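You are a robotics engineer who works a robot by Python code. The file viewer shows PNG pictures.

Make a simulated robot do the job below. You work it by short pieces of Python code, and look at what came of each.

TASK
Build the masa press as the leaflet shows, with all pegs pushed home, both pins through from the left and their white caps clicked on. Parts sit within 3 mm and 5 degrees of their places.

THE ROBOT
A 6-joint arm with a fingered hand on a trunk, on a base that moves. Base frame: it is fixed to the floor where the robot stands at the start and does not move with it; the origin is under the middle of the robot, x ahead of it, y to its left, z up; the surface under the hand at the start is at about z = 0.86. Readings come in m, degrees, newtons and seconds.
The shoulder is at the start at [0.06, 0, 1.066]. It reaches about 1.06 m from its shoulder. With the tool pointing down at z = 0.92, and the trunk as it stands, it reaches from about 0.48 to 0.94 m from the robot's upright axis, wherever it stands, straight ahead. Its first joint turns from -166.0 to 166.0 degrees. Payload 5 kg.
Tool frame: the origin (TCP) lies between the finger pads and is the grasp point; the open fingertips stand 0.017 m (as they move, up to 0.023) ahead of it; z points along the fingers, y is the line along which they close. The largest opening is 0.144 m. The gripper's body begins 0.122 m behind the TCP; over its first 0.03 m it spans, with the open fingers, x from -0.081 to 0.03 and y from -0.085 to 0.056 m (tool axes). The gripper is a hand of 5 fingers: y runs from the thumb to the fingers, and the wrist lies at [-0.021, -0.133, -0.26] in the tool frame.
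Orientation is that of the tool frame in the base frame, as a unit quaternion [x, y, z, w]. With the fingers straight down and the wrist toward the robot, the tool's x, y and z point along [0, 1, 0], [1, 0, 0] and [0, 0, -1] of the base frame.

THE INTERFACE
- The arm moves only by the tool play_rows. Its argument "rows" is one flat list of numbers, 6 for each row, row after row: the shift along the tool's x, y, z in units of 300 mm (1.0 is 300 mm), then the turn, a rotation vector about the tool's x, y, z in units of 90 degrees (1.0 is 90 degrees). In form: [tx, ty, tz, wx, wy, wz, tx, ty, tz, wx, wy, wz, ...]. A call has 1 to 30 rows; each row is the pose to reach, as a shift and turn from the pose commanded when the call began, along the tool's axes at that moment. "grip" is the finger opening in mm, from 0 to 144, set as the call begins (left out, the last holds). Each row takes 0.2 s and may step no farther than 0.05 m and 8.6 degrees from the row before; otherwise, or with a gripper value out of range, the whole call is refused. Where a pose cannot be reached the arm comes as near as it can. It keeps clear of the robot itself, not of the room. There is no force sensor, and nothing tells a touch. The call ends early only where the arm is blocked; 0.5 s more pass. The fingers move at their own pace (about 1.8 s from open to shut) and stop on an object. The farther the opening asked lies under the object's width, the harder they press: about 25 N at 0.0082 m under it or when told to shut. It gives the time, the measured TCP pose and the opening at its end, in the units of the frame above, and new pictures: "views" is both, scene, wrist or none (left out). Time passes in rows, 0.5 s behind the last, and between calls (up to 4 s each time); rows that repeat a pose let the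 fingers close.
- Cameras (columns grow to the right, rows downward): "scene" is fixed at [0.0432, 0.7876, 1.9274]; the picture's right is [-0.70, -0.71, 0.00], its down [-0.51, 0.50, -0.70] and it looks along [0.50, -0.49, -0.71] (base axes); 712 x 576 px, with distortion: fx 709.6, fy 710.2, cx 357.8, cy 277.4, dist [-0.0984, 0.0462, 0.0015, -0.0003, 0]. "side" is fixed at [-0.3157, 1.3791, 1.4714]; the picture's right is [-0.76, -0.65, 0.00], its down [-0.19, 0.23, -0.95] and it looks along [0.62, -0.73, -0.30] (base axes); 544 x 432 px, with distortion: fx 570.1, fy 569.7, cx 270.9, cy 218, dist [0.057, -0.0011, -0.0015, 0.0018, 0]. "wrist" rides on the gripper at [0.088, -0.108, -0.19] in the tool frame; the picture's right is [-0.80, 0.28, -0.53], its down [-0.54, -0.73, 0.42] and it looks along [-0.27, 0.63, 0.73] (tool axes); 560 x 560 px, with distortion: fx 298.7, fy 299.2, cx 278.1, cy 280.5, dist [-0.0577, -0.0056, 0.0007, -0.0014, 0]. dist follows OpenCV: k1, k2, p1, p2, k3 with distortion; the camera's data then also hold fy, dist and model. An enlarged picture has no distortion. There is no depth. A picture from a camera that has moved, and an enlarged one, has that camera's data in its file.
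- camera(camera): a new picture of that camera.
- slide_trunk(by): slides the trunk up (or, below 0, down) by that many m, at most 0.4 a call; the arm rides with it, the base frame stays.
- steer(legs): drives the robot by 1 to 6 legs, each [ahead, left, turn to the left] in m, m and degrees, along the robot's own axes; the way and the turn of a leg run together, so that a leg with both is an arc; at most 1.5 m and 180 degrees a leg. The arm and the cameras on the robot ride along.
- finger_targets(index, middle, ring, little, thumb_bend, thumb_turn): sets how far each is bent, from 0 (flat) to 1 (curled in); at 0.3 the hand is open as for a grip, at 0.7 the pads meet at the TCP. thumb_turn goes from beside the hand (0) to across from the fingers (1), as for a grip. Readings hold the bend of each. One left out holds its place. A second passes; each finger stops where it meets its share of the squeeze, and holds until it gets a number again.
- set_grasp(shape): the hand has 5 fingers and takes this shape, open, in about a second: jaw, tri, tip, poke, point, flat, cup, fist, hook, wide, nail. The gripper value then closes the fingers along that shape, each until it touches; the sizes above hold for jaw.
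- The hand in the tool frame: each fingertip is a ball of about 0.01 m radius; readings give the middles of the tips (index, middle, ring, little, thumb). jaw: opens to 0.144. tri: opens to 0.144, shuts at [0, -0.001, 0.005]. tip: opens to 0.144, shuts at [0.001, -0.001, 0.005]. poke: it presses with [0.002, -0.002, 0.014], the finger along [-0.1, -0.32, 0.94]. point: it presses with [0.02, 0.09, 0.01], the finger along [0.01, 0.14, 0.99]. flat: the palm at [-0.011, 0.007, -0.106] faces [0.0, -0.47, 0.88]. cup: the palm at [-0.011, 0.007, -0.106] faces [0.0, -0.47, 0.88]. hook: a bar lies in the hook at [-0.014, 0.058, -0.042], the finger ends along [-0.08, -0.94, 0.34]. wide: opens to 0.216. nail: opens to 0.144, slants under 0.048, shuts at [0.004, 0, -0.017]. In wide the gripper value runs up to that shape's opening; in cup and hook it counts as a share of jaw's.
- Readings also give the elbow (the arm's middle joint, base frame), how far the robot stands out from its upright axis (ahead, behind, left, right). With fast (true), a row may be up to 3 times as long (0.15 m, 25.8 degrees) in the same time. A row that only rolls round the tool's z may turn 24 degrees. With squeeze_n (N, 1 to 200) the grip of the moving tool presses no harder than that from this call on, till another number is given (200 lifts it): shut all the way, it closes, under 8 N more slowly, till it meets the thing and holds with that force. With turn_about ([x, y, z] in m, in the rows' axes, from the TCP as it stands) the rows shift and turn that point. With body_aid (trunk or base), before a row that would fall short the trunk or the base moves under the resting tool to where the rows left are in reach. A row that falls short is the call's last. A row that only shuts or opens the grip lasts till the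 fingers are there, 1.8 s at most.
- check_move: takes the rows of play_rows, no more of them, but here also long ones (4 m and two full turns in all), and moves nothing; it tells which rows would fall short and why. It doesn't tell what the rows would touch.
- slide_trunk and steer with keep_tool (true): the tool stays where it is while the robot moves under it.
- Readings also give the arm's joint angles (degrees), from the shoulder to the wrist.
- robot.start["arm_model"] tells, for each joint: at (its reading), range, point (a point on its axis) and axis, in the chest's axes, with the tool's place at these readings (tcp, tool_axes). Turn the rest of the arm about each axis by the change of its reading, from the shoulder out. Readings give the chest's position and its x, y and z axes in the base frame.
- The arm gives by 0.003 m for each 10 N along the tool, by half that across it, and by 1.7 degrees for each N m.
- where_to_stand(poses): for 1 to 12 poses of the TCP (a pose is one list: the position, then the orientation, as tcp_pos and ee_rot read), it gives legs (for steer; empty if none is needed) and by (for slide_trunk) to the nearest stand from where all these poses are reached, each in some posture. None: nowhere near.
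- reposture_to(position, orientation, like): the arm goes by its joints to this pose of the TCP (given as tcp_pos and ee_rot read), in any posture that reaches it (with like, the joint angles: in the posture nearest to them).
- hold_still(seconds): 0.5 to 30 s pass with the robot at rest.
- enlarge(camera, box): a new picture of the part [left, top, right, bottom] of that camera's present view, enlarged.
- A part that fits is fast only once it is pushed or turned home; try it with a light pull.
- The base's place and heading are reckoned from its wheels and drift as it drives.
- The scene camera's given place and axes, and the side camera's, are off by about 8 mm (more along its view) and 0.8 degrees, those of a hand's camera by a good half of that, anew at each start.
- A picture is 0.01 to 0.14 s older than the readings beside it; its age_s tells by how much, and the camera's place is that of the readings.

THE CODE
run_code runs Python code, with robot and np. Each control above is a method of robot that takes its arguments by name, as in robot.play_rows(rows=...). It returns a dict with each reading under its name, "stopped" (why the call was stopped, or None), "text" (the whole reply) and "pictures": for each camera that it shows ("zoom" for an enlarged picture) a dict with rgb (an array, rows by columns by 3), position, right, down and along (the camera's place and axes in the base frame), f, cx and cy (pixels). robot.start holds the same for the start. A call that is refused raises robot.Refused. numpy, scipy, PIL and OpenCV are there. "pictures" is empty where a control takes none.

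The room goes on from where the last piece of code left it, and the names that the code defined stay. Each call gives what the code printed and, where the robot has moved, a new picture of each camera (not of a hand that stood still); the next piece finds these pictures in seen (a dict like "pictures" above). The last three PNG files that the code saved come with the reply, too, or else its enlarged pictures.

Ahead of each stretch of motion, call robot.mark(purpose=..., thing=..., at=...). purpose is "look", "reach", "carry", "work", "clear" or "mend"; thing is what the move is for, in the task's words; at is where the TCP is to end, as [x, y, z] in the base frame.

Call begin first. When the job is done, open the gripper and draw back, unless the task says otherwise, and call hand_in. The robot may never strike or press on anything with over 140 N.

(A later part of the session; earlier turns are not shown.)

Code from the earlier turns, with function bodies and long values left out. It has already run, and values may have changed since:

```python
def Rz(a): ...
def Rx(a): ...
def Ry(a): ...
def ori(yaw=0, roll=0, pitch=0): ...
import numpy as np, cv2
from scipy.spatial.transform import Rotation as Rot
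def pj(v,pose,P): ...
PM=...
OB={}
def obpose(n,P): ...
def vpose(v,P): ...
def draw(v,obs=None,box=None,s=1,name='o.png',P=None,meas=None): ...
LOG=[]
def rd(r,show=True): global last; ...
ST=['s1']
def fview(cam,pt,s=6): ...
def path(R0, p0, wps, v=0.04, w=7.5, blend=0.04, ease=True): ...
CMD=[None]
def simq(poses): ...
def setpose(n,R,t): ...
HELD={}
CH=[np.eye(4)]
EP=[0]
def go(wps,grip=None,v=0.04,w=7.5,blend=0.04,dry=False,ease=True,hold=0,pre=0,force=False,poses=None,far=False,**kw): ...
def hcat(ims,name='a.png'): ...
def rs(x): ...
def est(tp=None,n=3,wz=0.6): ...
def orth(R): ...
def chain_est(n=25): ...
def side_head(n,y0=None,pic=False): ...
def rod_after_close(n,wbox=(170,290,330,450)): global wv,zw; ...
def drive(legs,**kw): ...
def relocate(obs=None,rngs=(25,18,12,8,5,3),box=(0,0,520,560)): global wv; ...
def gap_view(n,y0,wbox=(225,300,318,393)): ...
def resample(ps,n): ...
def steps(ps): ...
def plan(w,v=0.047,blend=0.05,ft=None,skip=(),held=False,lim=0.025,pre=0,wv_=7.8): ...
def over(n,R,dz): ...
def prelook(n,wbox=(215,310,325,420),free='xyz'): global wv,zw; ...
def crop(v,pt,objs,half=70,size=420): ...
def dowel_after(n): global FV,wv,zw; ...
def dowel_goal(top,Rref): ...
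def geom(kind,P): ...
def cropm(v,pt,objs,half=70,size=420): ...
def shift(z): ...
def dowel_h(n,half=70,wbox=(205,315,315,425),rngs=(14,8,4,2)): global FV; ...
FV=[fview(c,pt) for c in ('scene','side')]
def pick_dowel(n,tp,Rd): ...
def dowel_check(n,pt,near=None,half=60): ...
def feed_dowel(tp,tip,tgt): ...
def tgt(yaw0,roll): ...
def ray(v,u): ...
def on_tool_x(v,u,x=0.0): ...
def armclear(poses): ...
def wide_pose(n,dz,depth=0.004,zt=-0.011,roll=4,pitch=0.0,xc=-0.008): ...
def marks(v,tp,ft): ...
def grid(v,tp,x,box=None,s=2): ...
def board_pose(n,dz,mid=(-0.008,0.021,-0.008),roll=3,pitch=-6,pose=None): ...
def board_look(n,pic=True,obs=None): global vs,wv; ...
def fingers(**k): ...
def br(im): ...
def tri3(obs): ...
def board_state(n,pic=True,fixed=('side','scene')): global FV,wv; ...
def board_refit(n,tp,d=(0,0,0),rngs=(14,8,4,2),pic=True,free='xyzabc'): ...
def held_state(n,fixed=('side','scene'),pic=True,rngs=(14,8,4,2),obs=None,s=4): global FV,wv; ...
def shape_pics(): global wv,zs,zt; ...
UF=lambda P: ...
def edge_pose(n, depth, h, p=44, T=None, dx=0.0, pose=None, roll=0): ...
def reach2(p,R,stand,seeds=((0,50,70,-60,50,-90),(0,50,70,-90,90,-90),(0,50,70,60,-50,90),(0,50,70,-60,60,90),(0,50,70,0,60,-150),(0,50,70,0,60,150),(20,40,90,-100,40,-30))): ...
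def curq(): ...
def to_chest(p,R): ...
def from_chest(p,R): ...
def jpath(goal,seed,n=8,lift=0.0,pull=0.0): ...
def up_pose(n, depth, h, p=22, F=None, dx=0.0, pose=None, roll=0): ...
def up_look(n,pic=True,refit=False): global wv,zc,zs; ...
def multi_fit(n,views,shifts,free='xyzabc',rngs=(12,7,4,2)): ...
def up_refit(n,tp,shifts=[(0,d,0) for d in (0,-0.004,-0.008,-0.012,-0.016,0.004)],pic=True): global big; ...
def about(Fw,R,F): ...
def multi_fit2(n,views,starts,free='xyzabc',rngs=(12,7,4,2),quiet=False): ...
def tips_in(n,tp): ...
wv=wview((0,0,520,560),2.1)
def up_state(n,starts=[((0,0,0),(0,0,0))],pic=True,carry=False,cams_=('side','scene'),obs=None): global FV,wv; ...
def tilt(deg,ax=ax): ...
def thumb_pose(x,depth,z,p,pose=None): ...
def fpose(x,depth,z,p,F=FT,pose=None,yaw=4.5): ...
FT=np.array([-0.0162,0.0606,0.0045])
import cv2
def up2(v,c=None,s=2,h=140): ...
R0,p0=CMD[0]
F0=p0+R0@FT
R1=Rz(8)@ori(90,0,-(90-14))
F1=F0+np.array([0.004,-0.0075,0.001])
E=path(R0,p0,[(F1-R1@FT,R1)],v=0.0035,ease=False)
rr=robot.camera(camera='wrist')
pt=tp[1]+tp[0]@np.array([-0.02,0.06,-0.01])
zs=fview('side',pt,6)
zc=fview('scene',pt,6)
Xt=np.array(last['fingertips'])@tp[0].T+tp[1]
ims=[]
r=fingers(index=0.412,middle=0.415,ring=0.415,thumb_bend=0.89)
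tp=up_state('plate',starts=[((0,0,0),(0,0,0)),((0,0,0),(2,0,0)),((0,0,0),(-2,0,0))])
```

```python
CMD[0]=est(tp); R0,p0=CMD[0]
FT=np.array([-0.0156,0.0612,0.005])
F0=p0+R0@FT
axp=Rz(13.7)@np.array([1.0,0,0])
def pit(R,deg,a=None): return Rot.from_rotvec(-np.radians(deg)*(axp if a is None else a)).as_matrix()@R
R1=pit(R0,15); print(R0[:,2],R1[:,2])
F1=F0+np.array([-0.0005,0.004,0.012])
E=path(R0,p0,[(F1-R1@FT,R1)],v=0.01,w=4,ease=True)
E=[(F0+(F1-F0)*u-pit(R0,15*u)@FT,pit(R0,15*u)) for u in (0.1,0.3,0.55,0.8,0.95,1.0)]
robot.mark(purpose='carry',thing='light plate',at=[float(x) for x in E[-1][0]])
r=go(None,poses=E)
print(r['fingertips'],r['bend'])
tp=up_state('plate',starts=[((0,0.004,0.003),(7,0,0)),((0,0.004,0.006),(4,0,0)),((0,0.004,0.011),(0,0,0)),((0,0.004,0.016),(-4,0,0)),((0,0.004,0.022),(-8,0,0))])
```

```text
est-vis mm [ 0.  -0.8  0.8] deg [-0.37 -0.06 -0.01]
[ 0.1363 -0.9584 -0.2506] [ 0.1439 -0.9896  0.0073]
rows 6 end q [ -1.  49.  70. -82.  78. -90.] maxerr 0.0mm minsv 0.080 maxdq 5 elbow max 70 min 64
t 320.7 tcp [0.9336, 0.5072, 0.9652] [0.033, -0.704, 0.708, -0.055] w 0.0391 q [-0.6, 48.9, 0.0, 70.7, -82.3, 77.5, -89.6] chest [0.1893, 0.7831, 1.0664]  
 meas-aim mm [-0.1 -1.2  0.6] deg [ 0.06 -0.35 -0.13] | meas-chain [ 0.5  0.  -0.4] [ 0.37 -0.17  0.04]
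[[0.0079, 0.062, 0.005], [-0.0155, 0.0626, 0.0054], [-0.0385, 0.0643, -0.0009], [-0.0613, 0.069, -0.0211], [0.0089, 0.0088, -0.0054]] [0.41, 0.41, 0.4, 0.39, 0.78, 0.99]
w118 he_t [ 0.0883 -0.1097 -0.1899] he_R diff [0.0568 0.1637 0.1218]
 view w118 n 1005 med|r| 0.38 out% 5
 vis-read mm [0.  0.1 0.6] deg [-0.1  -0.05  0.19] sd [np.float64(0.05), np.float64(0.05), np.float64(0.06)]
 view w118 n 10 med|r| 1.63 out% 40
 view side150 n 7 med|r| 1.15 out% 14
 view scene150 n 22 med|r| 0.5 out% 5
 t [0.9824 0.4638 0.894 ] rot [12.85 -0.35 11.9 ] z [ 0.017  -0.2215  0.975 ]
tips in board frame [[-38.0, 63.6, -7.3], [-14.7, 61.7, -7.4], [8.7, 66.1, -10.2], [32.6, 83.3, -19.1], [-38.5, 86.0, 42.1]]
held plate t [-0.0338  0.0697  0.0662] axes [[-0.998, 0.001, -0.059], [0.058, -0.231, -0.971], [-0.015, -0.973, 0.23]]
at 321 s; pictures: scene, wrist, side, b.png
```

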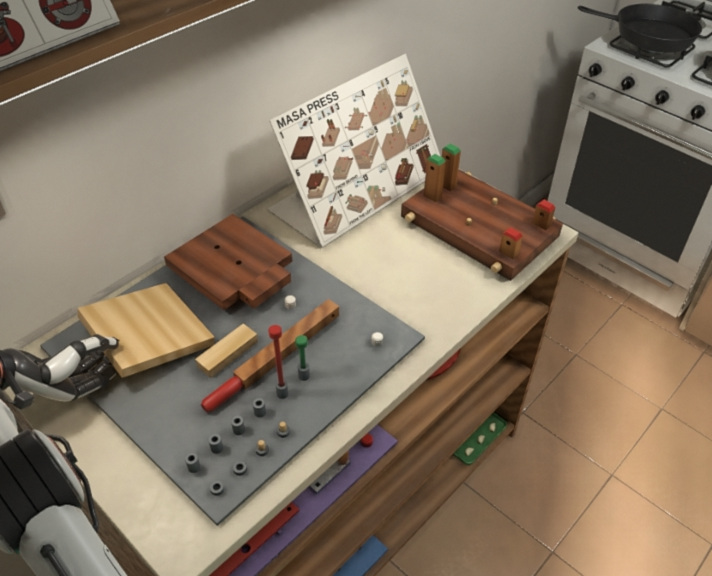

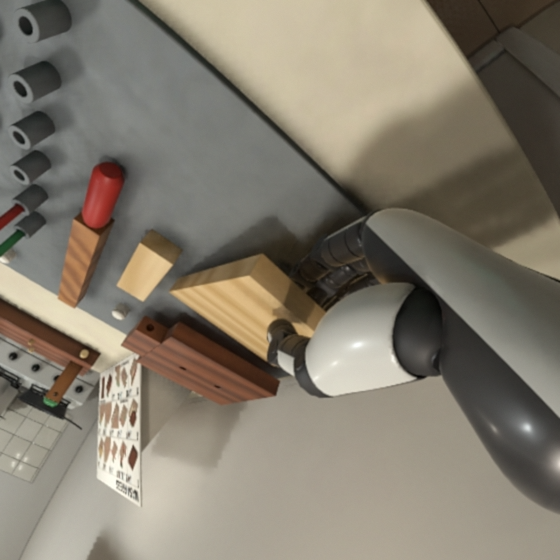

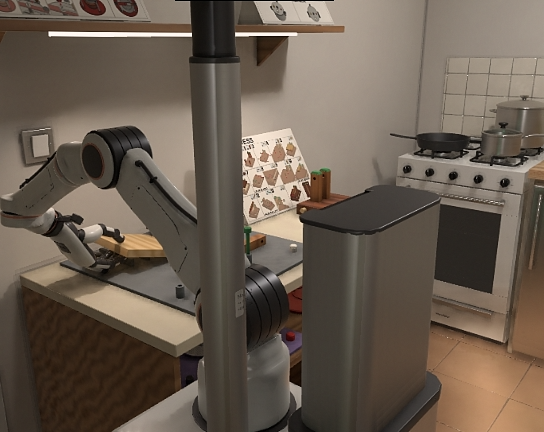

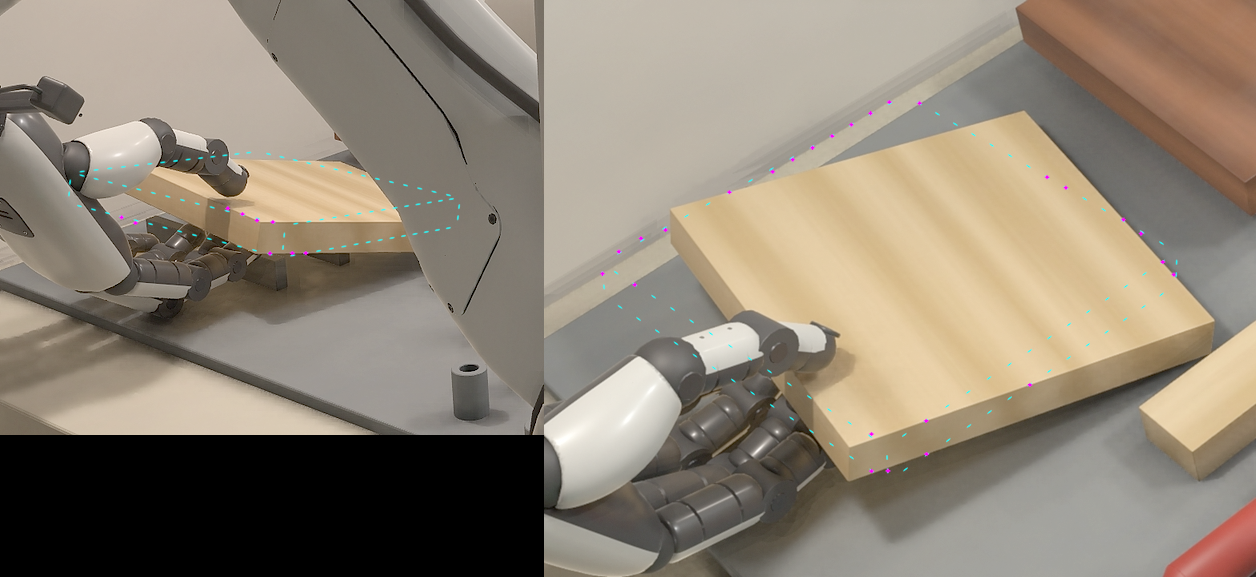

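```python
HELD.clear()
setpose('plate',Rz(-8)@Rx(15),np.array([0.958,0.447,0.892]))
tp=up_state('plate',starts=[((0,0,0),(0,0,0)),((0.005,0,0),(0,0,0)),((-0.005,0,0),(0,0,-3)),((0,0.005,0),(0,0,3)),((0,-0.005,0),(0,3,0)),((0,0,0),(0,-3,0))],obs=[k for k in OB if k not in('table','plate','block')]); HELD.clear()
Rq,tq=obpose('plate',PM)
C=np.array([[a*0.095,b*0.095,c] for a in(-1,1) for b in(-1,1) for c in (0,0.0214)])@Rq.T+tq; print(C.round(4))
print(obpose('block',PM))
big=fview('scene',np.array([0.87,0.38,0.88]),5)
hcat([br(draw(big,['plate','block','lid'],name=None)),br(draw(wv,['plate','block'],name=None))[450:1000,200:900]],'a.png')
```

```text
w119 he_t [ 0.0883 -0.1097 -0.1899] he_R diff [0.0568 0.1637 0.1218]
 view w119 n 968 med|r| 0.39 out% 5
 vis-read mm [-0.1  0.   0.6] deg [-0.1  -0.05  0.19] sd [np.float64(0.05), np.float64(0.05), np.float64(0.06)]
 view w119 n 53 med|r| 0.11 out% 0
 view side150 n 21 med|r| 0.3 out% 0
 view scene150 n 73 med|r| 0.08 out% 0
 t [0.9652 0.45   0.8913] rot [15.28 -0.37 -4.85] z [-0.0176 -0.2629  0.9647]
tips in board frame [[-39.0, 65.1, -9.2], [-16.1, 70.0, -10.2], [4.9, 80.7, -14.1], [22.6, 103.6, -24.6], [-44.3, 88.7, 39.4]]
held plate t [-0.0148  0.0719  0.0773] axes [[-0.973, 0.037, 0.228], [-0.23, -0.265, -0.937], [0.025, -0.964, 0.266]]
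[[0.8627 0.3667 0.8667]
 [0.8623 0.3611 0.8873]
 [0.8784 0.5493 0.9168]
 [0.878  0.5437 0.9374]
 [1.052  0.3506 0.8658]
 [1.0516 0.345  0.8864]
 [1.0677 0.5333 0.9158]
 [1.0674 0.5276 0.9365]]
(array([[-0.0567, -0.9984,  0.    ],
       [ 0.9984, -0.0567,  0.    ],
       [ 0.    ,  0.    ,  1.    ]]), array([0.8267, 0.3595, 0.8649]))
at 321 s; pictures: b.png, a.png
```

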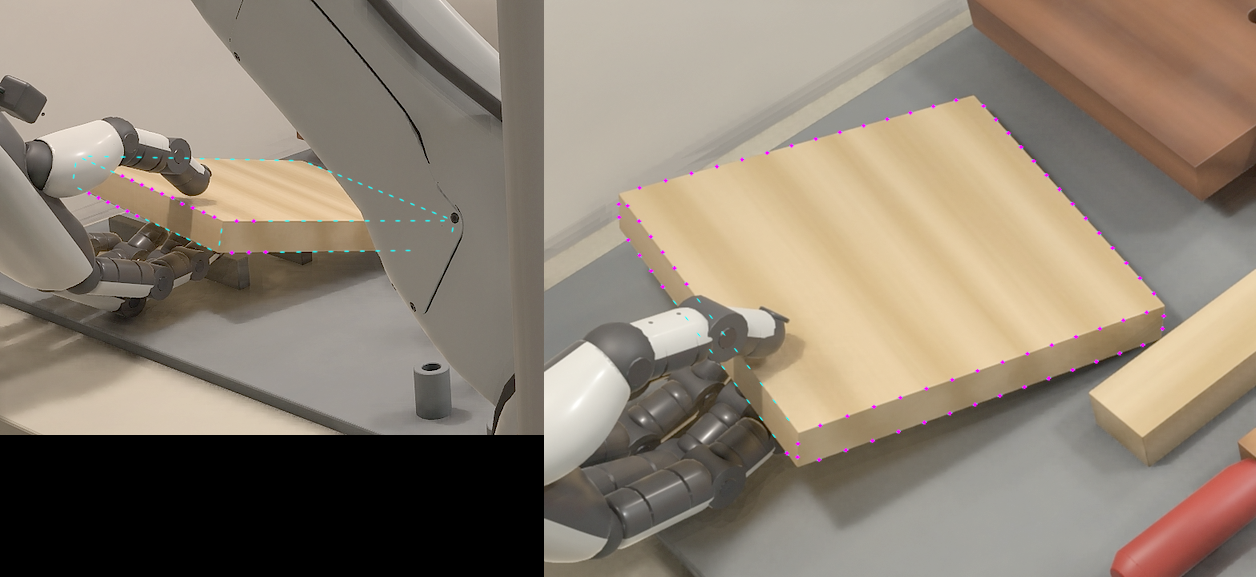

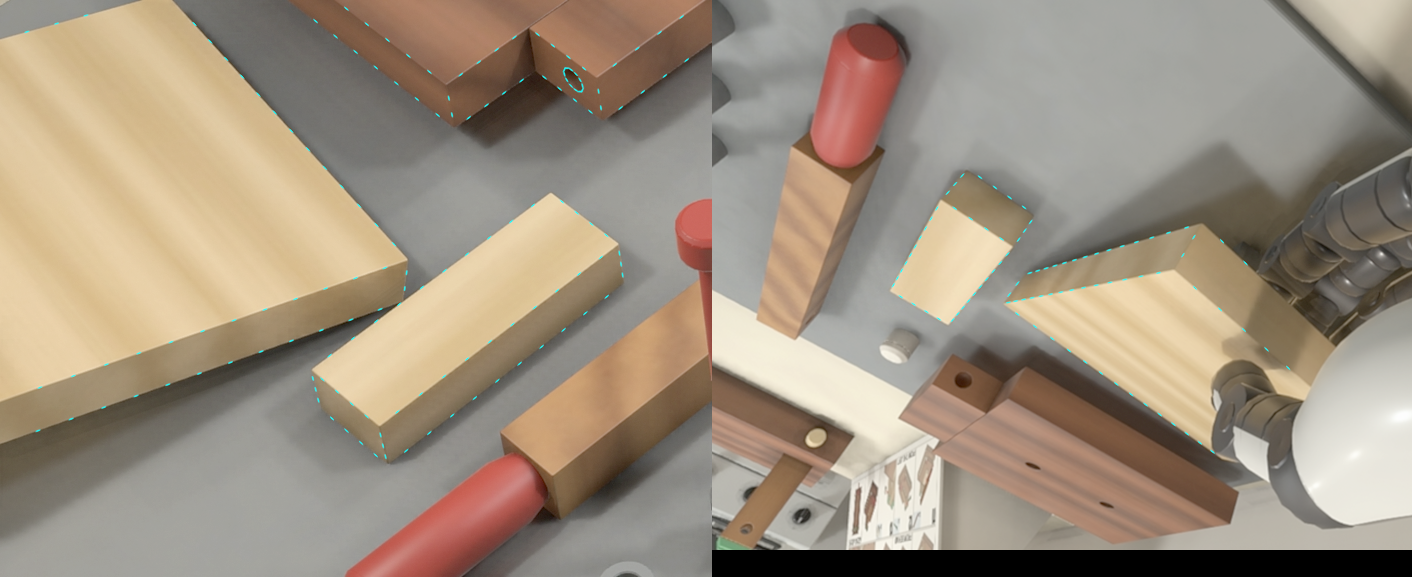

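```python
def tipview(pt=None,s=6,k=(2.6,1.7),name='b.png',n='plate'):
    Xt=np.array(last['fingertips'])@tp[0].T+tp[1]; pt=Xt[[1,4]].mean(0) if pt is None else pt; ims=[]
    for cam,f in zip(('side','scene'),k):
        v=fview(cam,pt,s); im=br(draw(v,[n],name=None)).copy()
        for u in pj(v,vpose(v,PM),Xt)[0]: cv2.circle(im,(int(u[0]),int(u[1])),2,(255,0,0),-1)
        c=pj(v,vpose(v,PM),pt[None])[0][0].astype(int); h=int(330/f)
        ims.append(cv2.resize(np.ascontiguousarray(im[max(c[1]-h,0):c[1]+h,max(c[0]-h-20,0):c[0]+h]),None,fx=f,fy=f,interpolation=cv2.INTER_CUBIC))
    hcat(ims,name)
tipview()
print(last['text'])
```

```text
clock: 320.7
tcp_pos: [0.9336, 0.5072, 0.9652]
ee_rot: [0.033, -0.704, 0.708, -0.055]
width: 0.0391
shape: fingers
bend: [0.41, 0.41, 0.4, 0.39, 0.78, 0.99]
fingertips: [[0.0079, 0.062, 0.005], [-0.0155, 0.0626, 0.0054], [-0.0385, 0.0643, -0.0009], [-0.0613, 0.069, -0.0211], [0.0089, 0.0088, -0.0054]]
joint angles: [-0.6, 48.9, 0.0, 70.7, -82.3, 77.5, -89.6]
elbow: [0.5385, 0.7768, 1.2692]
joints allow a turn about the tool's z of: [100.0, -50.0]
trunk travel left (down, up): [-0.475, 0.115]
robot x, y, heading: [0.1844, 0.7843, -1.6]
stands out: [0.823, 0.319, 0.319, 0.319]
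chest position: [0.1893, 0.7831, 1.0664]
chest axes: [[0.9996, -0.0294, -0.0017], [0.0294, 0.9996, -0.0003], [0.0017, 0.0003, 1.0]]
at 321 s; pictures: b.png
```

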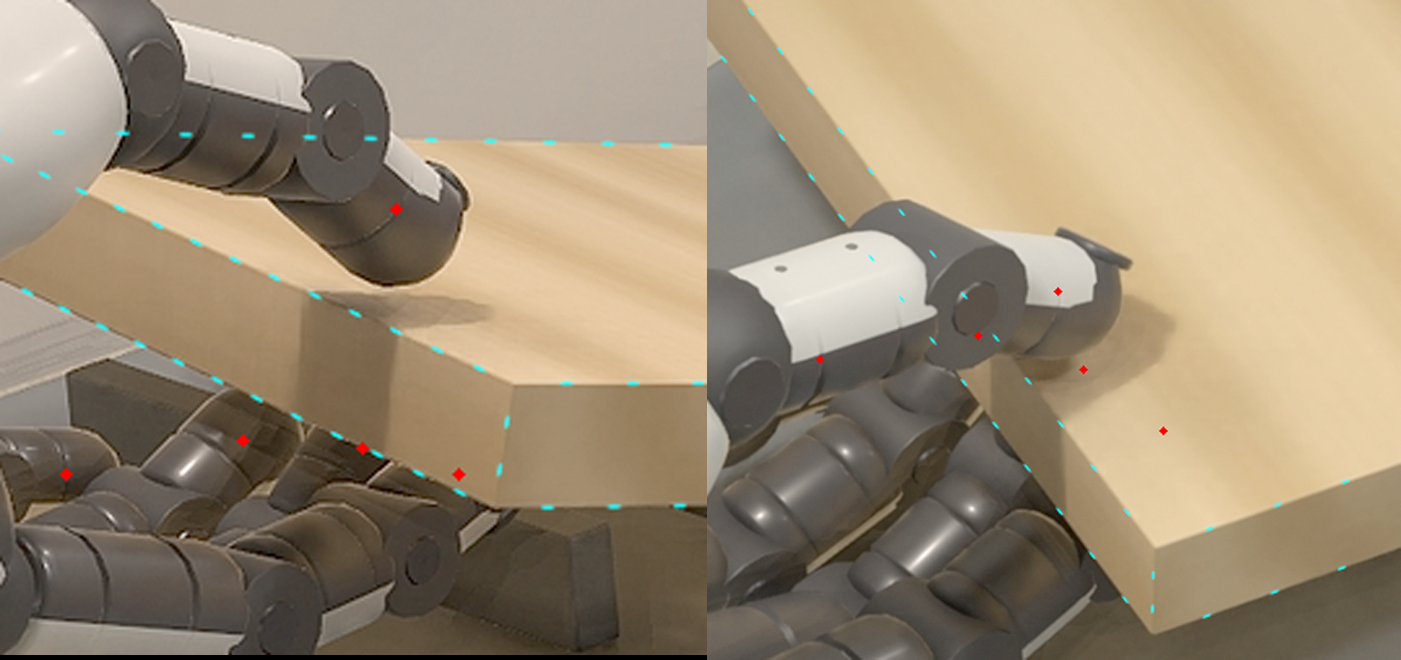

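```python
r=rd(robot.hold_still(seconds=0.5)); LOG[-1].update(chain=CH[0].copy(),st=ST[0],ep=EP[0]); print(r['fingertips'],r['bend'],r['width'])
```

```text
t 321.2 tcp [0.9328, 0.505, 0.9648] [0.035, -0.705, 0.706, -0.055] w 0.0332 q [-0.4, 48.9, 0.0, 70.6, -81.9, 77.4, -90.2] chest [0.1886, 0.7832, 1.0654]  
[[0.0098, 0.068, 0.0053], [-0.0161, 0.0649, 0.0067], [-0.0385, 0.0632, -0.0006], [-0.0613, 0.069, -0.0211], [0.0217, 0.0279, -0.0183]] [0.38, 0.39, 0.41, 0.38, 0.88, 0.95] 0.0332
at 321 s; pictures: scene, wrist, side
```

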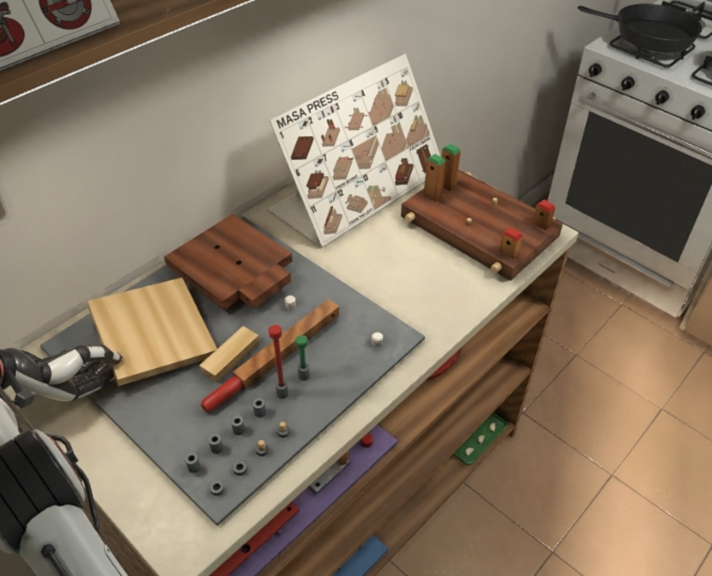

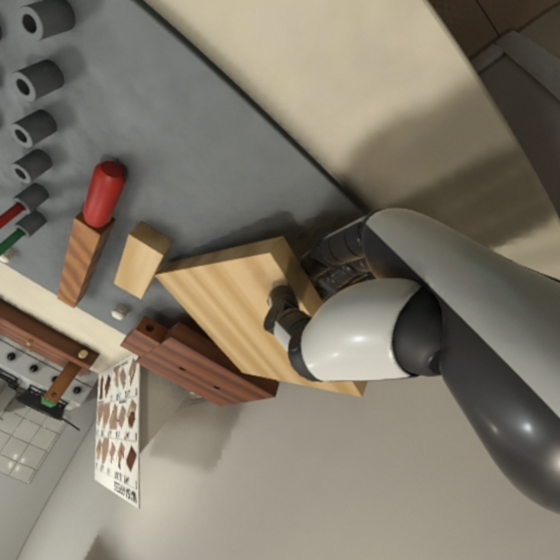

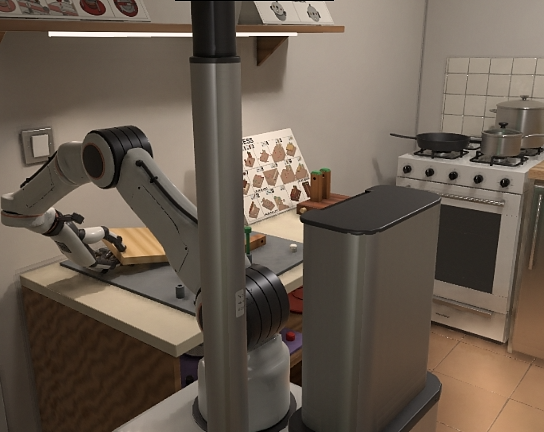

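```python
setpose('plate',Rz(-12)@Rx(17)@Ry(-10),np.array([0.952,0.447,0.902]))
tp=up_state('plate',starts=[((0,0,0),(0,0,0)),((0.005,0,0),(0,0,0)),((-0.005,0,0),(0,0,-3)),((0,0.005,0),(0,0,3)),((0,-0.005,0),(0,4,0)),((0,0,0),(0,-4,0)),((0,0,0.005),(-4,-4,0)),((0,0,0.005),(4,-4,0))],obs=[k for k in OB if k not in('table','plate','block')]); HELD.clear()
Rq,tq=obpose('plate',PM)
C=np.array([[a*0.095,b*0.095,c] for a in(-1,1) for b in(-1,1) for c in (0,0.0214)])@Rq.T+tq; print(C.round(4))
big=fview('scene',np.array([0.87,0.38,0.88]),5)
hcat([br(draw(big,['plate','block','lid'],name=None)),br(draw(wv,['plate','block'],name=None))[400:1000,200:900]],'a.png')
tipview(name='c.png')
```

```text
w120 he_t [ 0.0874 -0.1096 -0.1892] he_R diff [-0.285   0.0126 -0.3313]
 view w120 n 971 med|r| 0.39 out% 4
 vis-read mm [0.2 1.6 0.3] deg [0.03 0.36 0.33] sd [np.float64(0.05), np.float64(0.05), np.float64(0.07)]
 view w120 n 20 med|r| 0.81 out% 15
 view side151 n 6 med|r| 0.51 out% 0
 view scene151 n 26 med|r| 0.85 out% 4
 t [0.9503 0.4507 0.9033] rot [ 14.48  -9.88 -11.12] z [-0.1929 -0.2307  0.9537]
tips in board frame [[-36.0, 57.2, -21.1], [-11.2, 64.9, -23.1], [7.2, 79.0, -27.5], [20.4, 103.4, -41.9], [-50.5, 85.3, 15.0]]
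held plate t [-0.0013  0.0581  0.0745] axes [[-0.927, -0.124, 0.354], [-0.315, -0.258, -0.913], [0.204, -0.958, 0.2]]
[[0.8425 0.3805 0.8645]
 [0.8383 0.3756 0.8849]
 [0.8744 0.561  0.9146]
 [0.8703 0.556  0.935 ]
 [1.0261 0.3404 0.8919]
 [1.022  0.3354 0.9124]
 [1.0581 0.5208 0.9421]
 [1.054  0.5159 0.9625]]
at 322 s; pictures: b.png, a.png, c.png
```

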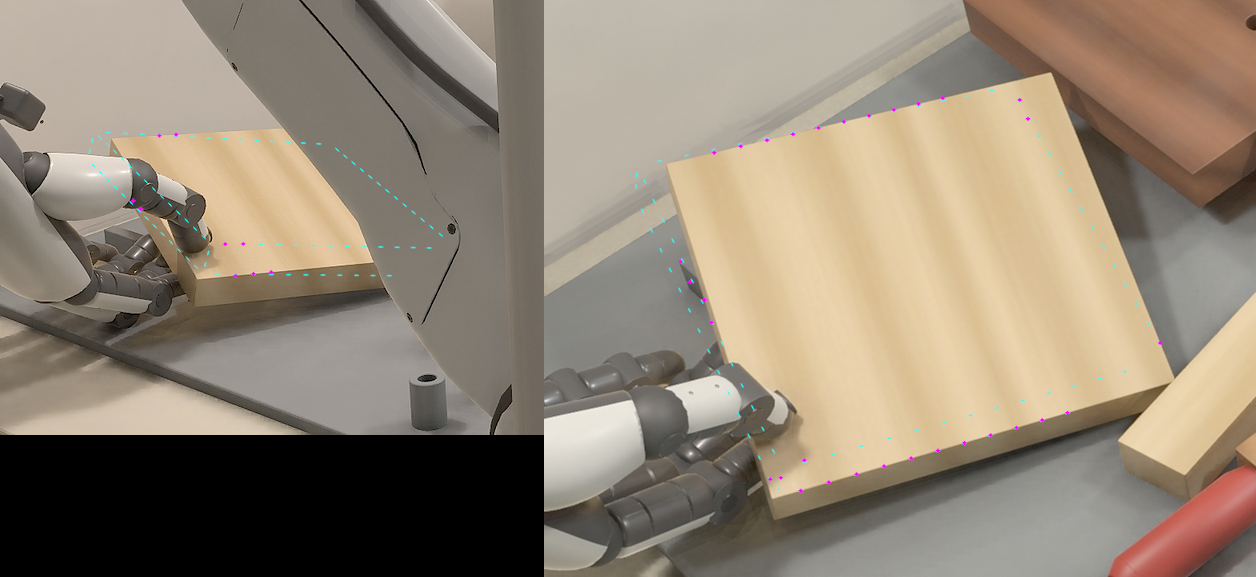

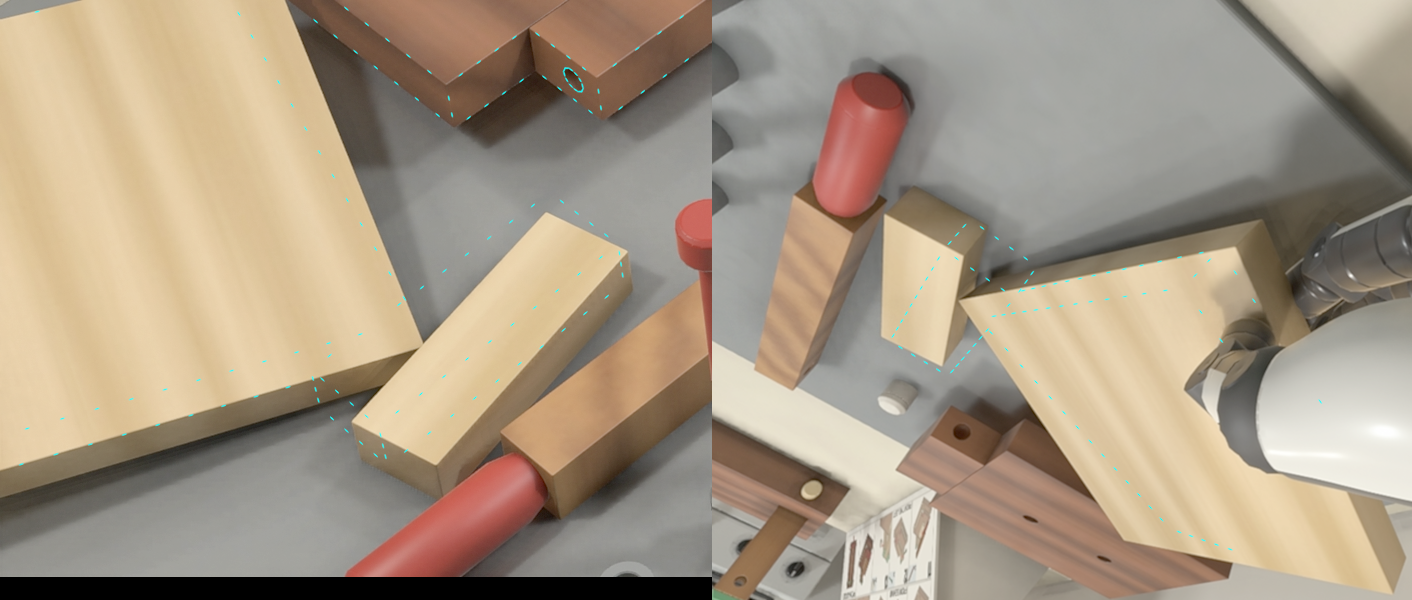

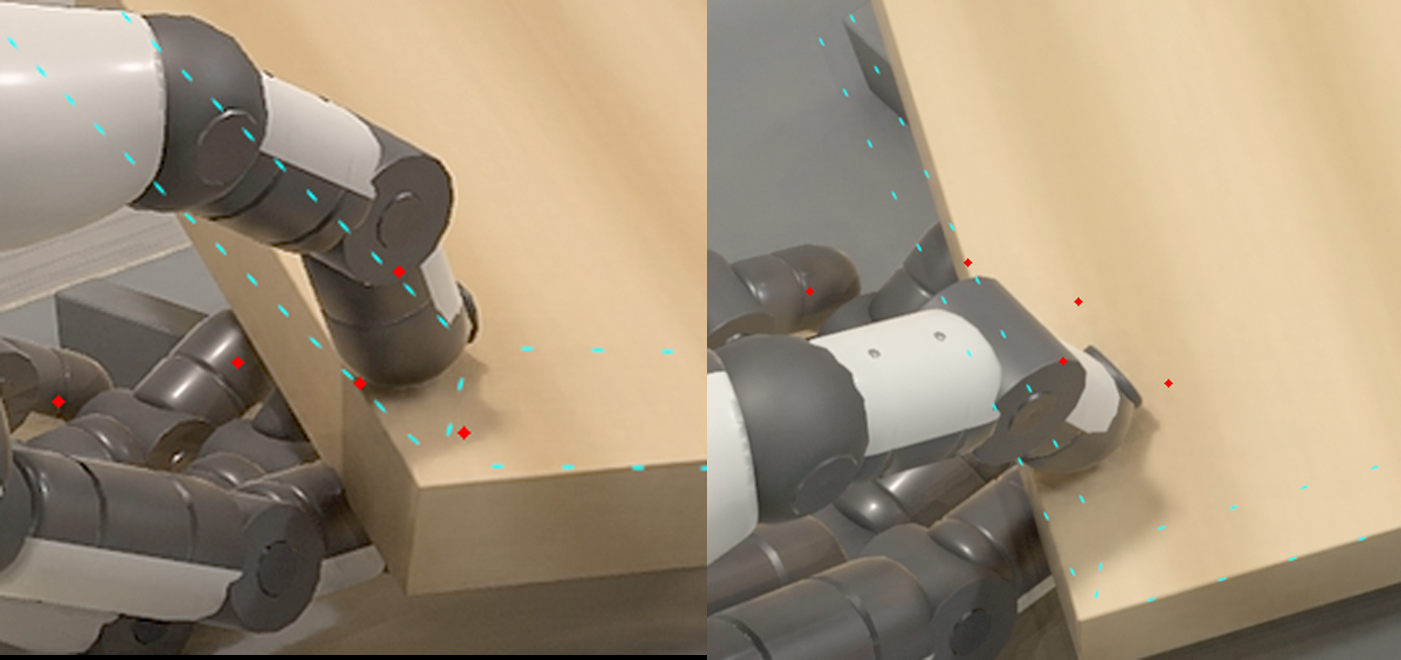

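```python
vs_,vc_=FV
for us,uc in [((197,279),(773-544,498)),((110,139),(667-544,163))]:
    print(tri3([(vs_,np.array(us,float)),(vc_,np.array(uc,float))]))
obj=np.array([[-0.095,0.095,0.0214],[0.095,0.095,0.0214],[0.095,-0.095,0.0214],[-0.095,-0.095,0.0214]])
uc=np.array([(773-544,498),(667-544,163),(1051-544,73),(1174-544,381)],float); us=np.array([(197,279),(110,139)],float)
from scipy.optimize import least_squares
def res(x):
    R=Rot.from_rotvec(x[3:]).as_matrix(); X=obj@R.T+x[:3]
    return np.r_[(pj(vc_,vpose(vc_,PM),X)[0]-uc).ravel(),(pj(vs_,vpose(vs_,PM),X[:2])[0]-us).ravel()]
s=least_squares(res,np.r_[0.95,0.447,0.9,0.2,-0.2,-0.2]); print(s.x,np.degrees(s.x[3:]),s.fun.round(1))
setpose('plate',Rot.from_rotvec(s.x[3:]).as_matrix(),s.x[:3])
tp=up_state('plate',obs=[k for k in OB if k not in('table','plate','block')]); HELD.clear()
Rq,tq=obpose('plate',PM)
C=np.array([[a*0.095,b*0.095,c] for a in(-1,1) for b in(-1,1) for c in (0,)])@Rq.T+tq; print(C.round(4))
```

```text
(array([0.8795, 0.5618, 0.9096]), [[0.3, 0.1], [-0.4, -0.1]])
(array([1.0558, 0.5021, 0.9527]), [[0.5, 0.2], [-0.8, -0.2]])
[ 0.9458  0.443   0.898   0.0949 -0.2524 -0.3095] [  5.4353 -14.4591 -17.7303] [-0.6 -0.6 -0.6  0.1 -0.3 -0.   1.1  0.2 -0.1  0.5  0.8  0. ]
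w121 he_t [ 0.0874 -0.1096 -0.1892] he_R diff [-0.285   0.0126 -0.3313]
 view w121 n 961 med|r| 0.39 out% 4
 vis-read mm [0.2 1.6 0.3] deg [0.03 0.36 0.33] sd [np.float64(0.05), np.float64(0.05), np.float64(0.07)]
 view w121 n 50 med|r| 0.17 out% 0
 view side151 n 13 med|r| 0.15 out% 0
 view scene151 n 70 med|r| 0.24 out% 1
 t [0.9444 0.4436 0.8997] rot [  5.11 -14.42 -17.74] z [-0.2584 -0.0484  0.9648]
tips in board frame [[-38.6, 64.8, -6.0], [-14.8, 75.1, -9.3], [1.7, 91.5, -13.1], [11.1, 119.0, -24.4], [-51.0, 85.4, 35.5]]
held plate t [0.0057 0.0615 0.0806] axes [[-0.869, -0.211, 0.447], [-0.432, -0.117, -0.894], [0.241, -0.97, 0.01]]
[[0.8293 0.3832 0.8658]
 [0.8844 0.5634 0.8896]
 [1.0044 0.3239 0.9097]
 [1.0595 0.5041 0.9335]]
at 322 s; pictures: b.png
```

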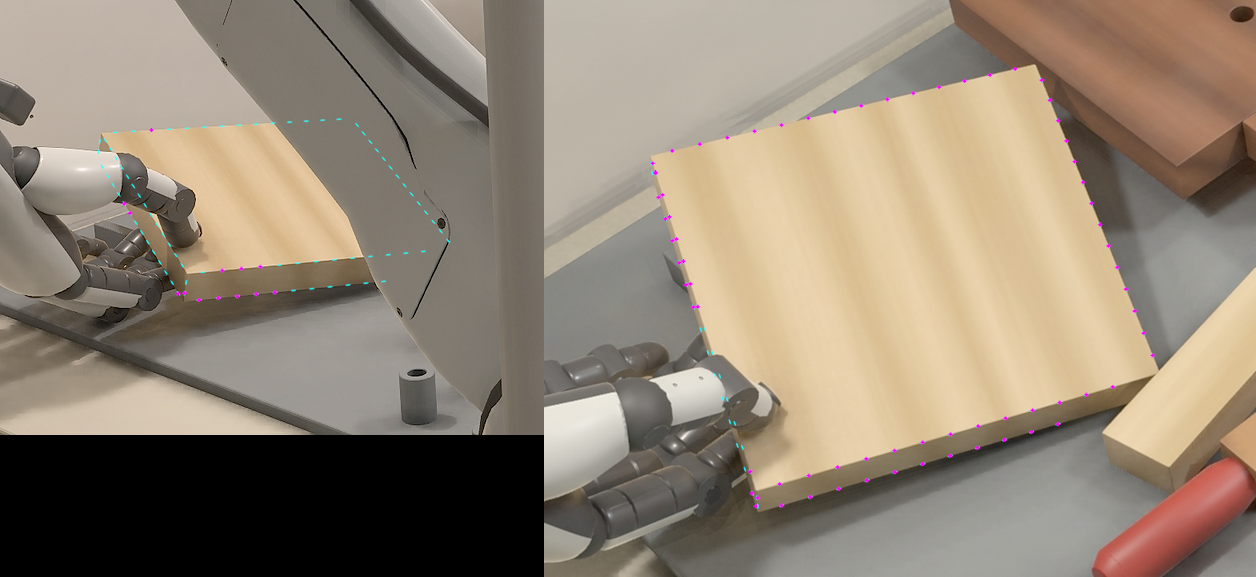

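```python
robot.mark(purpose='mend',thing='light plate',at=[float(x) for x in CMD[0][1]])
r=fingers(index=0.41,middle=0.41,ring=0.41,thumb_bend=0.72,thumb_turn=1.0)
```

```text
t 322.8 tcp [0.9332, 0.5051, 0.9679] [0.036, -0.703, 0.708, -0.054] w 0.078 q [-0.5, 48.9, 0.0, 70.6, -82.3, 77.5, -90.1] chest [0.1885, 0.7833, 1.0654]  
[[0.0134, 0.0687, 0.0054], [-0.0185, 0.0667, 0.0049], [-0.0386, 0.0644, 0.0006], [-0.0607, 0.0678, -0.0218], [-0.013, -0.0197, 0.0061]] [0.37, 0.39, 0.41, 0.38, 0.73, 1.0] 0.078
at 323 s; pictures: scene, wrist, side
```

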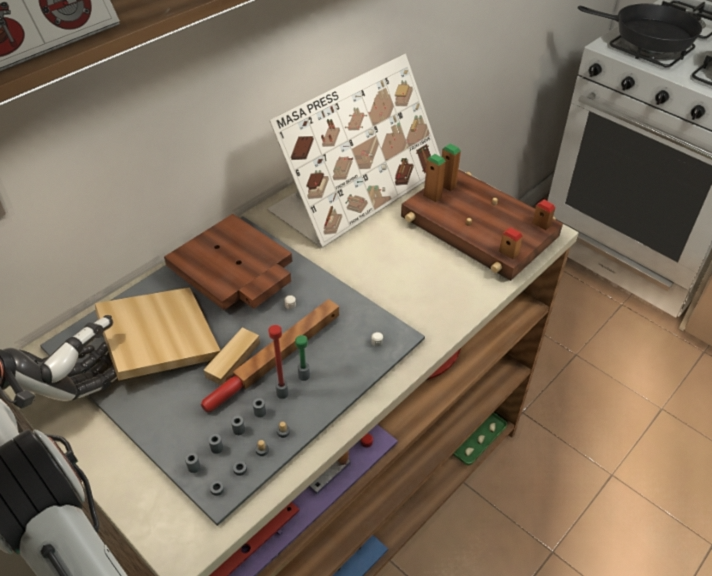

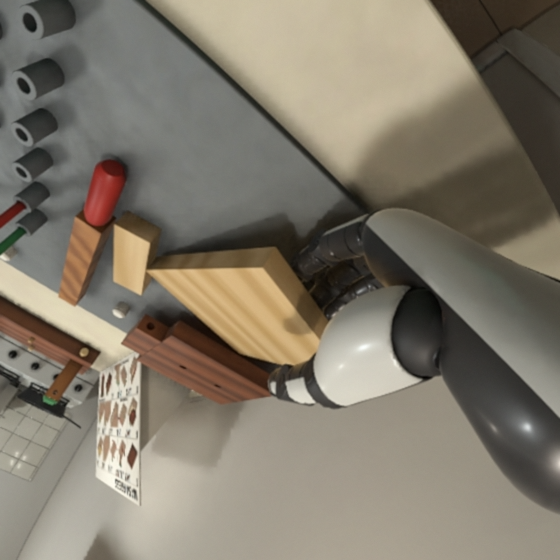

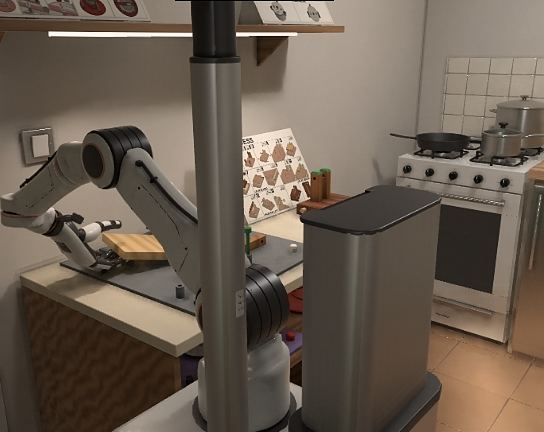

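```python
setpose('plate',Rx(12)@Rz(-21),np.array([0.943,0.44,0.887]))
st=[((dx,dy,0),(a,b,c)) for dx,dy,a,b,c in [(0,0,0,0,0),(0.006,0,0,0,0),(-0.006,0,0,0,0),(0,0.006,0,0,0),(0,-0.006,0,0,0),(0,0,0,0,3),(0,0,0,0,-3),(0,0,2,-3,0),(0,0,-2,3,0),(0,0,-2,-3,0)]]
tp=up_state('plate',starts=st,obs=[k for k in OB if k not in('table','plate','block')]); HELD.clear()
Rq,tq=obpose('plate',PM)
C=np.array([[a*0.095,b*0.095,c] for a in(-1,1) for b in(-1,1) for c in (0,)])@Rq.T+tq; print(C.round(4))
big=fview('scene',np.array([0.85,0.36,0.88]),5); big.update(rd=last)
setpose('block',Rz(105),np.array([0.803,0.355,0.8649]))
multi_fit2('block',[wv,big],[((dx,dy,0),(0,0,c)) for dx in(-0.006,0,0.006) for dy in (-0.005,0.003) for c in (-4,0,4)],free='xyc')
hcat([br(draw(big,['plate','block','lid','lever'],name=None)),br(draw(wv,['plate','block','lever'],name=None))[300:900,100:800]],'a.png')
```

```text
w122 he_t [ 0.0868 -0.1076 -0.1904] he_R diff [-0.014  -0.0048  0.0182]
 view w122 n 982 med|r| 0.38 out% 4
 vis-read mm [ 0.2  1.2 -1.1] deg [-0.09 -0.05  0.27] sd [np.float64(0.05), np.float64(0.05), np.float64(0.06)]
 view w122 n 54 med|r| 0.15 out% 0
 view side152 n 28 med|r| 0.19 out% 0
 view scene152 n 62 med|r| 0.15 out% 0
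 t [0.9448 0.4388 0.8886] rot [ 12.74  -0.84 -17.52] z [-0.0479 -0.2149  0.9755]
tips in board frame [[-40.8, 67.5, -10.4], [-12.5, 82.3, -10.3], [3.5, 95.4, -10.1], [13.7, 123.9, -19.4], [-20.9, 97.6, 74.5]]
held plate t [0.0069 0.0751 0.0844] axes [[-0.897, 0.047, 0.439], [-0.438, -0.217, -0.872], [0.055, -0.975, 0.215]]
[[0.8259 0.379  0.8696]
 [0.8824 0.5556 0.9113]
 [1.0072 0.322  0.8659]
 [1.0636 0.4986 0.9076]]
 view w122 n 47 med|r| 0.31 out% 0
 view scene152 n 49 med|r| 0.33 out% 0
 t [0.8079 0.3608 0.8649] rot [  0.     0.   105.34] z [0. 0. 1.]
at 323 s; pictures: b.png, a.png
```

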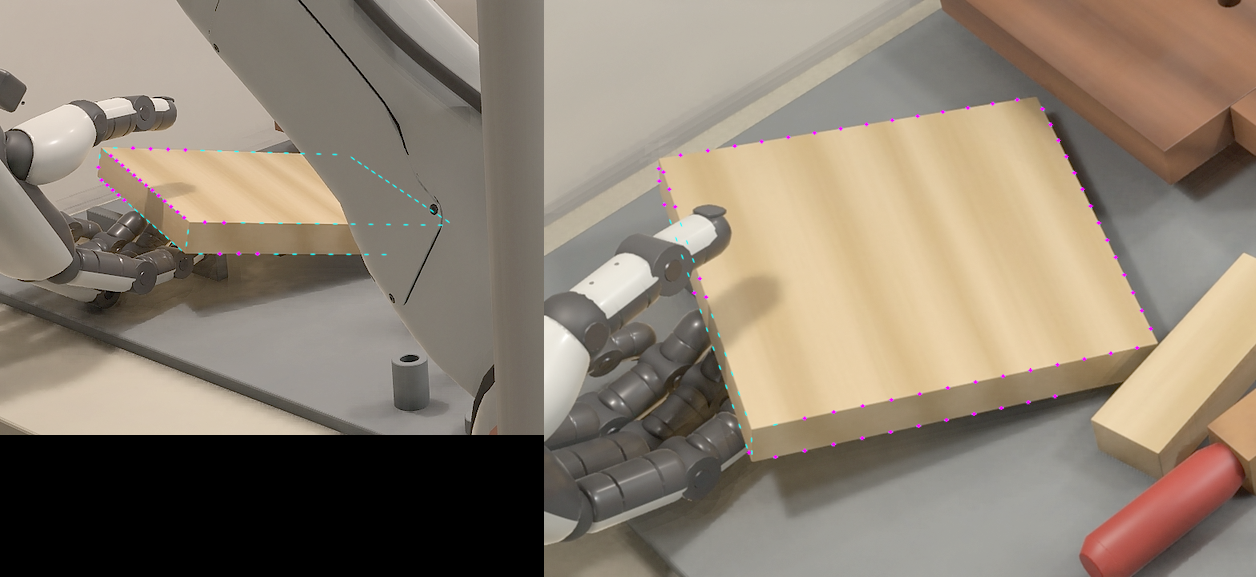

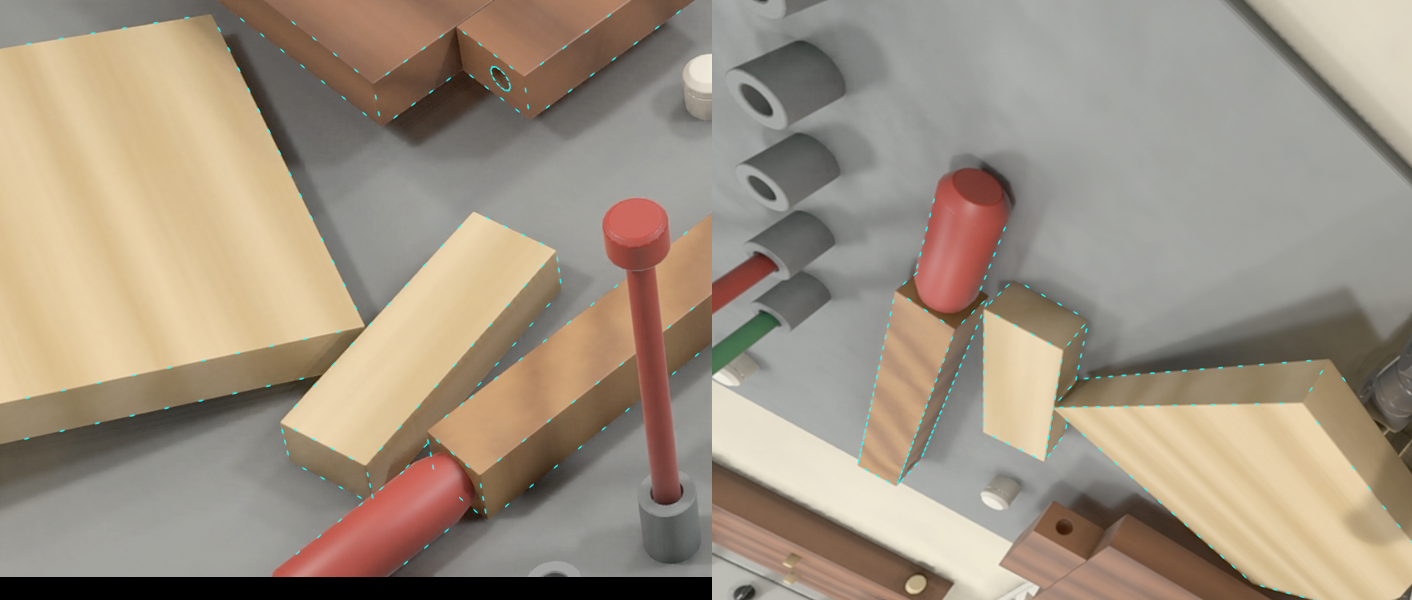

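```python
CMD[0]=est(tp); R0,p0=CMD[0]
Rq,tq=obpose('plate',PM)
I0=np.array(last['fingertips'][0]); I1=np.array([0.0088,0.0325,0.0055])
P0=p0+R0@I0; print('index',P0,'h',P0[2]-0.8649)
# plate pivots about its far bottom edge
cf=tq+Rq@np.array([-0.095,-0.095,0]); cb=tq+Rq@np.array([0.095,-0.095,0]); cf[2]=cb[2]=0.8655
ex=(cb-cf)/np.linalg.norm(cb-cf)
def plate_at(th): 
    R=Rz(np.degrees(np.arctan2(ex[1],ex[0])))@Rx(th); return R,cf-R@np.array([-0.095,-0.095,0])
loc=Rq.T@(P0-tq); print(loc)
Rn,tn=plate_at(23); P1=tn+Rn@np.array([loc[0],loc[1]-0.003,-0.010]); print(P1,P1[2]-0.8649)
axh=Rz(8)@np.array([1.0,0,0])
E=[]
for u in (0.25,0.5,0.72,0.9,1.0):
    R=pit(R0,-21*u,axh); F=I0+(I1-I0)*u; E.append((P0+(P1-P0)*u-R@F,R))
print(steps(E),simq(E)[0],E[-1][0]-p0)
robot.mark(purpose='mend',thing='light plate',at=[float(x) for x in E[-1][0]])
r=go(None,poses=E,grip=45)
print(r['fingertips'],r['bend'])
setpose('plate',Rn,tn)
st=[((dx,dy,0),(a,b,c)) for dx,dy,a,b,c in [(0,0,0,0,0),(0.006,0,0,0,0),(-0.006,0,0,0,0),(0,0.006,0,0,0),(0,-0.006,0,0,0),(0,0,0,0,3),(0,0,0,0,-3),(0,0,3,0,0),(0,0,-3,0,0)]]
OBS=[k for k in OB if k not in('table','plate','block')]
tp=up_state('plate',starts=st,obs=OBS); HELD.clear()
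```

```text
est-vis mm [-0.2  0.2 -0.9] deg [ 0.18  0.11 -0.03]
index [0.926  0.5165 0.8931] h 0.028202532633728294
[-0.0413  0.0676 -0.0114]
[0.9225 0.5067 0.9187] 0.053758078355716554
(array([8., 7., 5., 3., 2.]), array([5.2, 5.2, 4.6, 3.8, 2.1])) rows 5 end q [   7.   46.   65.  -56.   74. -111.] maxerr 0.0mm minsv 0.080 maxdq 7 elbow max 70 min 65 [-0.0055 -0.0224 -0.0108]
rows 5 end q [   7.   46.   65.  -56.   74. -111.] maxerr 0.0mm minsv 0.080 maxdq 7 elbow max 70 min 65
t 324.3 tcp [0.9273, 0.4863, 0.9544] [-0.041, 0.818, -0.572, 0.046] w 0.0367 q [6.6, 45.7, 0.0, 65.9, -56.3, 73.4, -109.7] chest [0.1908, 0.7825, 1.0655]  
 meas-aim mm [-0.1  2.  -0.7] deg [-0.61 -0.21 -0.14] | meas-chain [ 0.   1.4 -0.3] [-0.3  -0.15  0.31]
[[0.0087, 0.0399, 0.0072], [-0.0158, 0.0416, 0.0066], [-0.0388, 0.0371, 0.0013], [-0.0608, 0.0413, -0.017], [0.0006, -0.0182, 0.0052]] [0.53, 0.52, 0.55, 0.54, 0.67, 1.0]
w123 he_t [ 0.086  -0.1097 -0.1865] he_R diff [-0.0903  0.2033  0.1231]
 view w123 n 527 med|r| 0.38 out% 3
 vis-read mm [ 0.6 -1.9 -1.1] deg [-0.01 -0.05  0.06] sd [np.float64(0.06), np.float64(0.04), np.float64(0.07)]
 view w123 n 62 med|r| 0.11 out% 0
 view side153 n 32 med|r| 0.29 out% 0
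 view scene153 n 65 med|r| 0.11 out% 0
 t [0.9397 0.4267 0.9036] rot [ 23.24  -3.06 -14.89] z [-0.103  -0.3832  0.9179]
tips in board frame [[-36.8, 69.9, -24.0], [-14.7, 79.4, -28.9], [5.0, 93.2, -27.5], [17.8, 118.0, -35.0], [-23.8, 79.1, 32.5]]
held plate t [0.0039 0.0173 0.0865] axes [[-0.92, -0.108, 0.377], [-0.371, -0.074, -0.926], [0.128, -0.991, 0.028]]
at 325 s; pictures: scene, wrist, side, b.png
```

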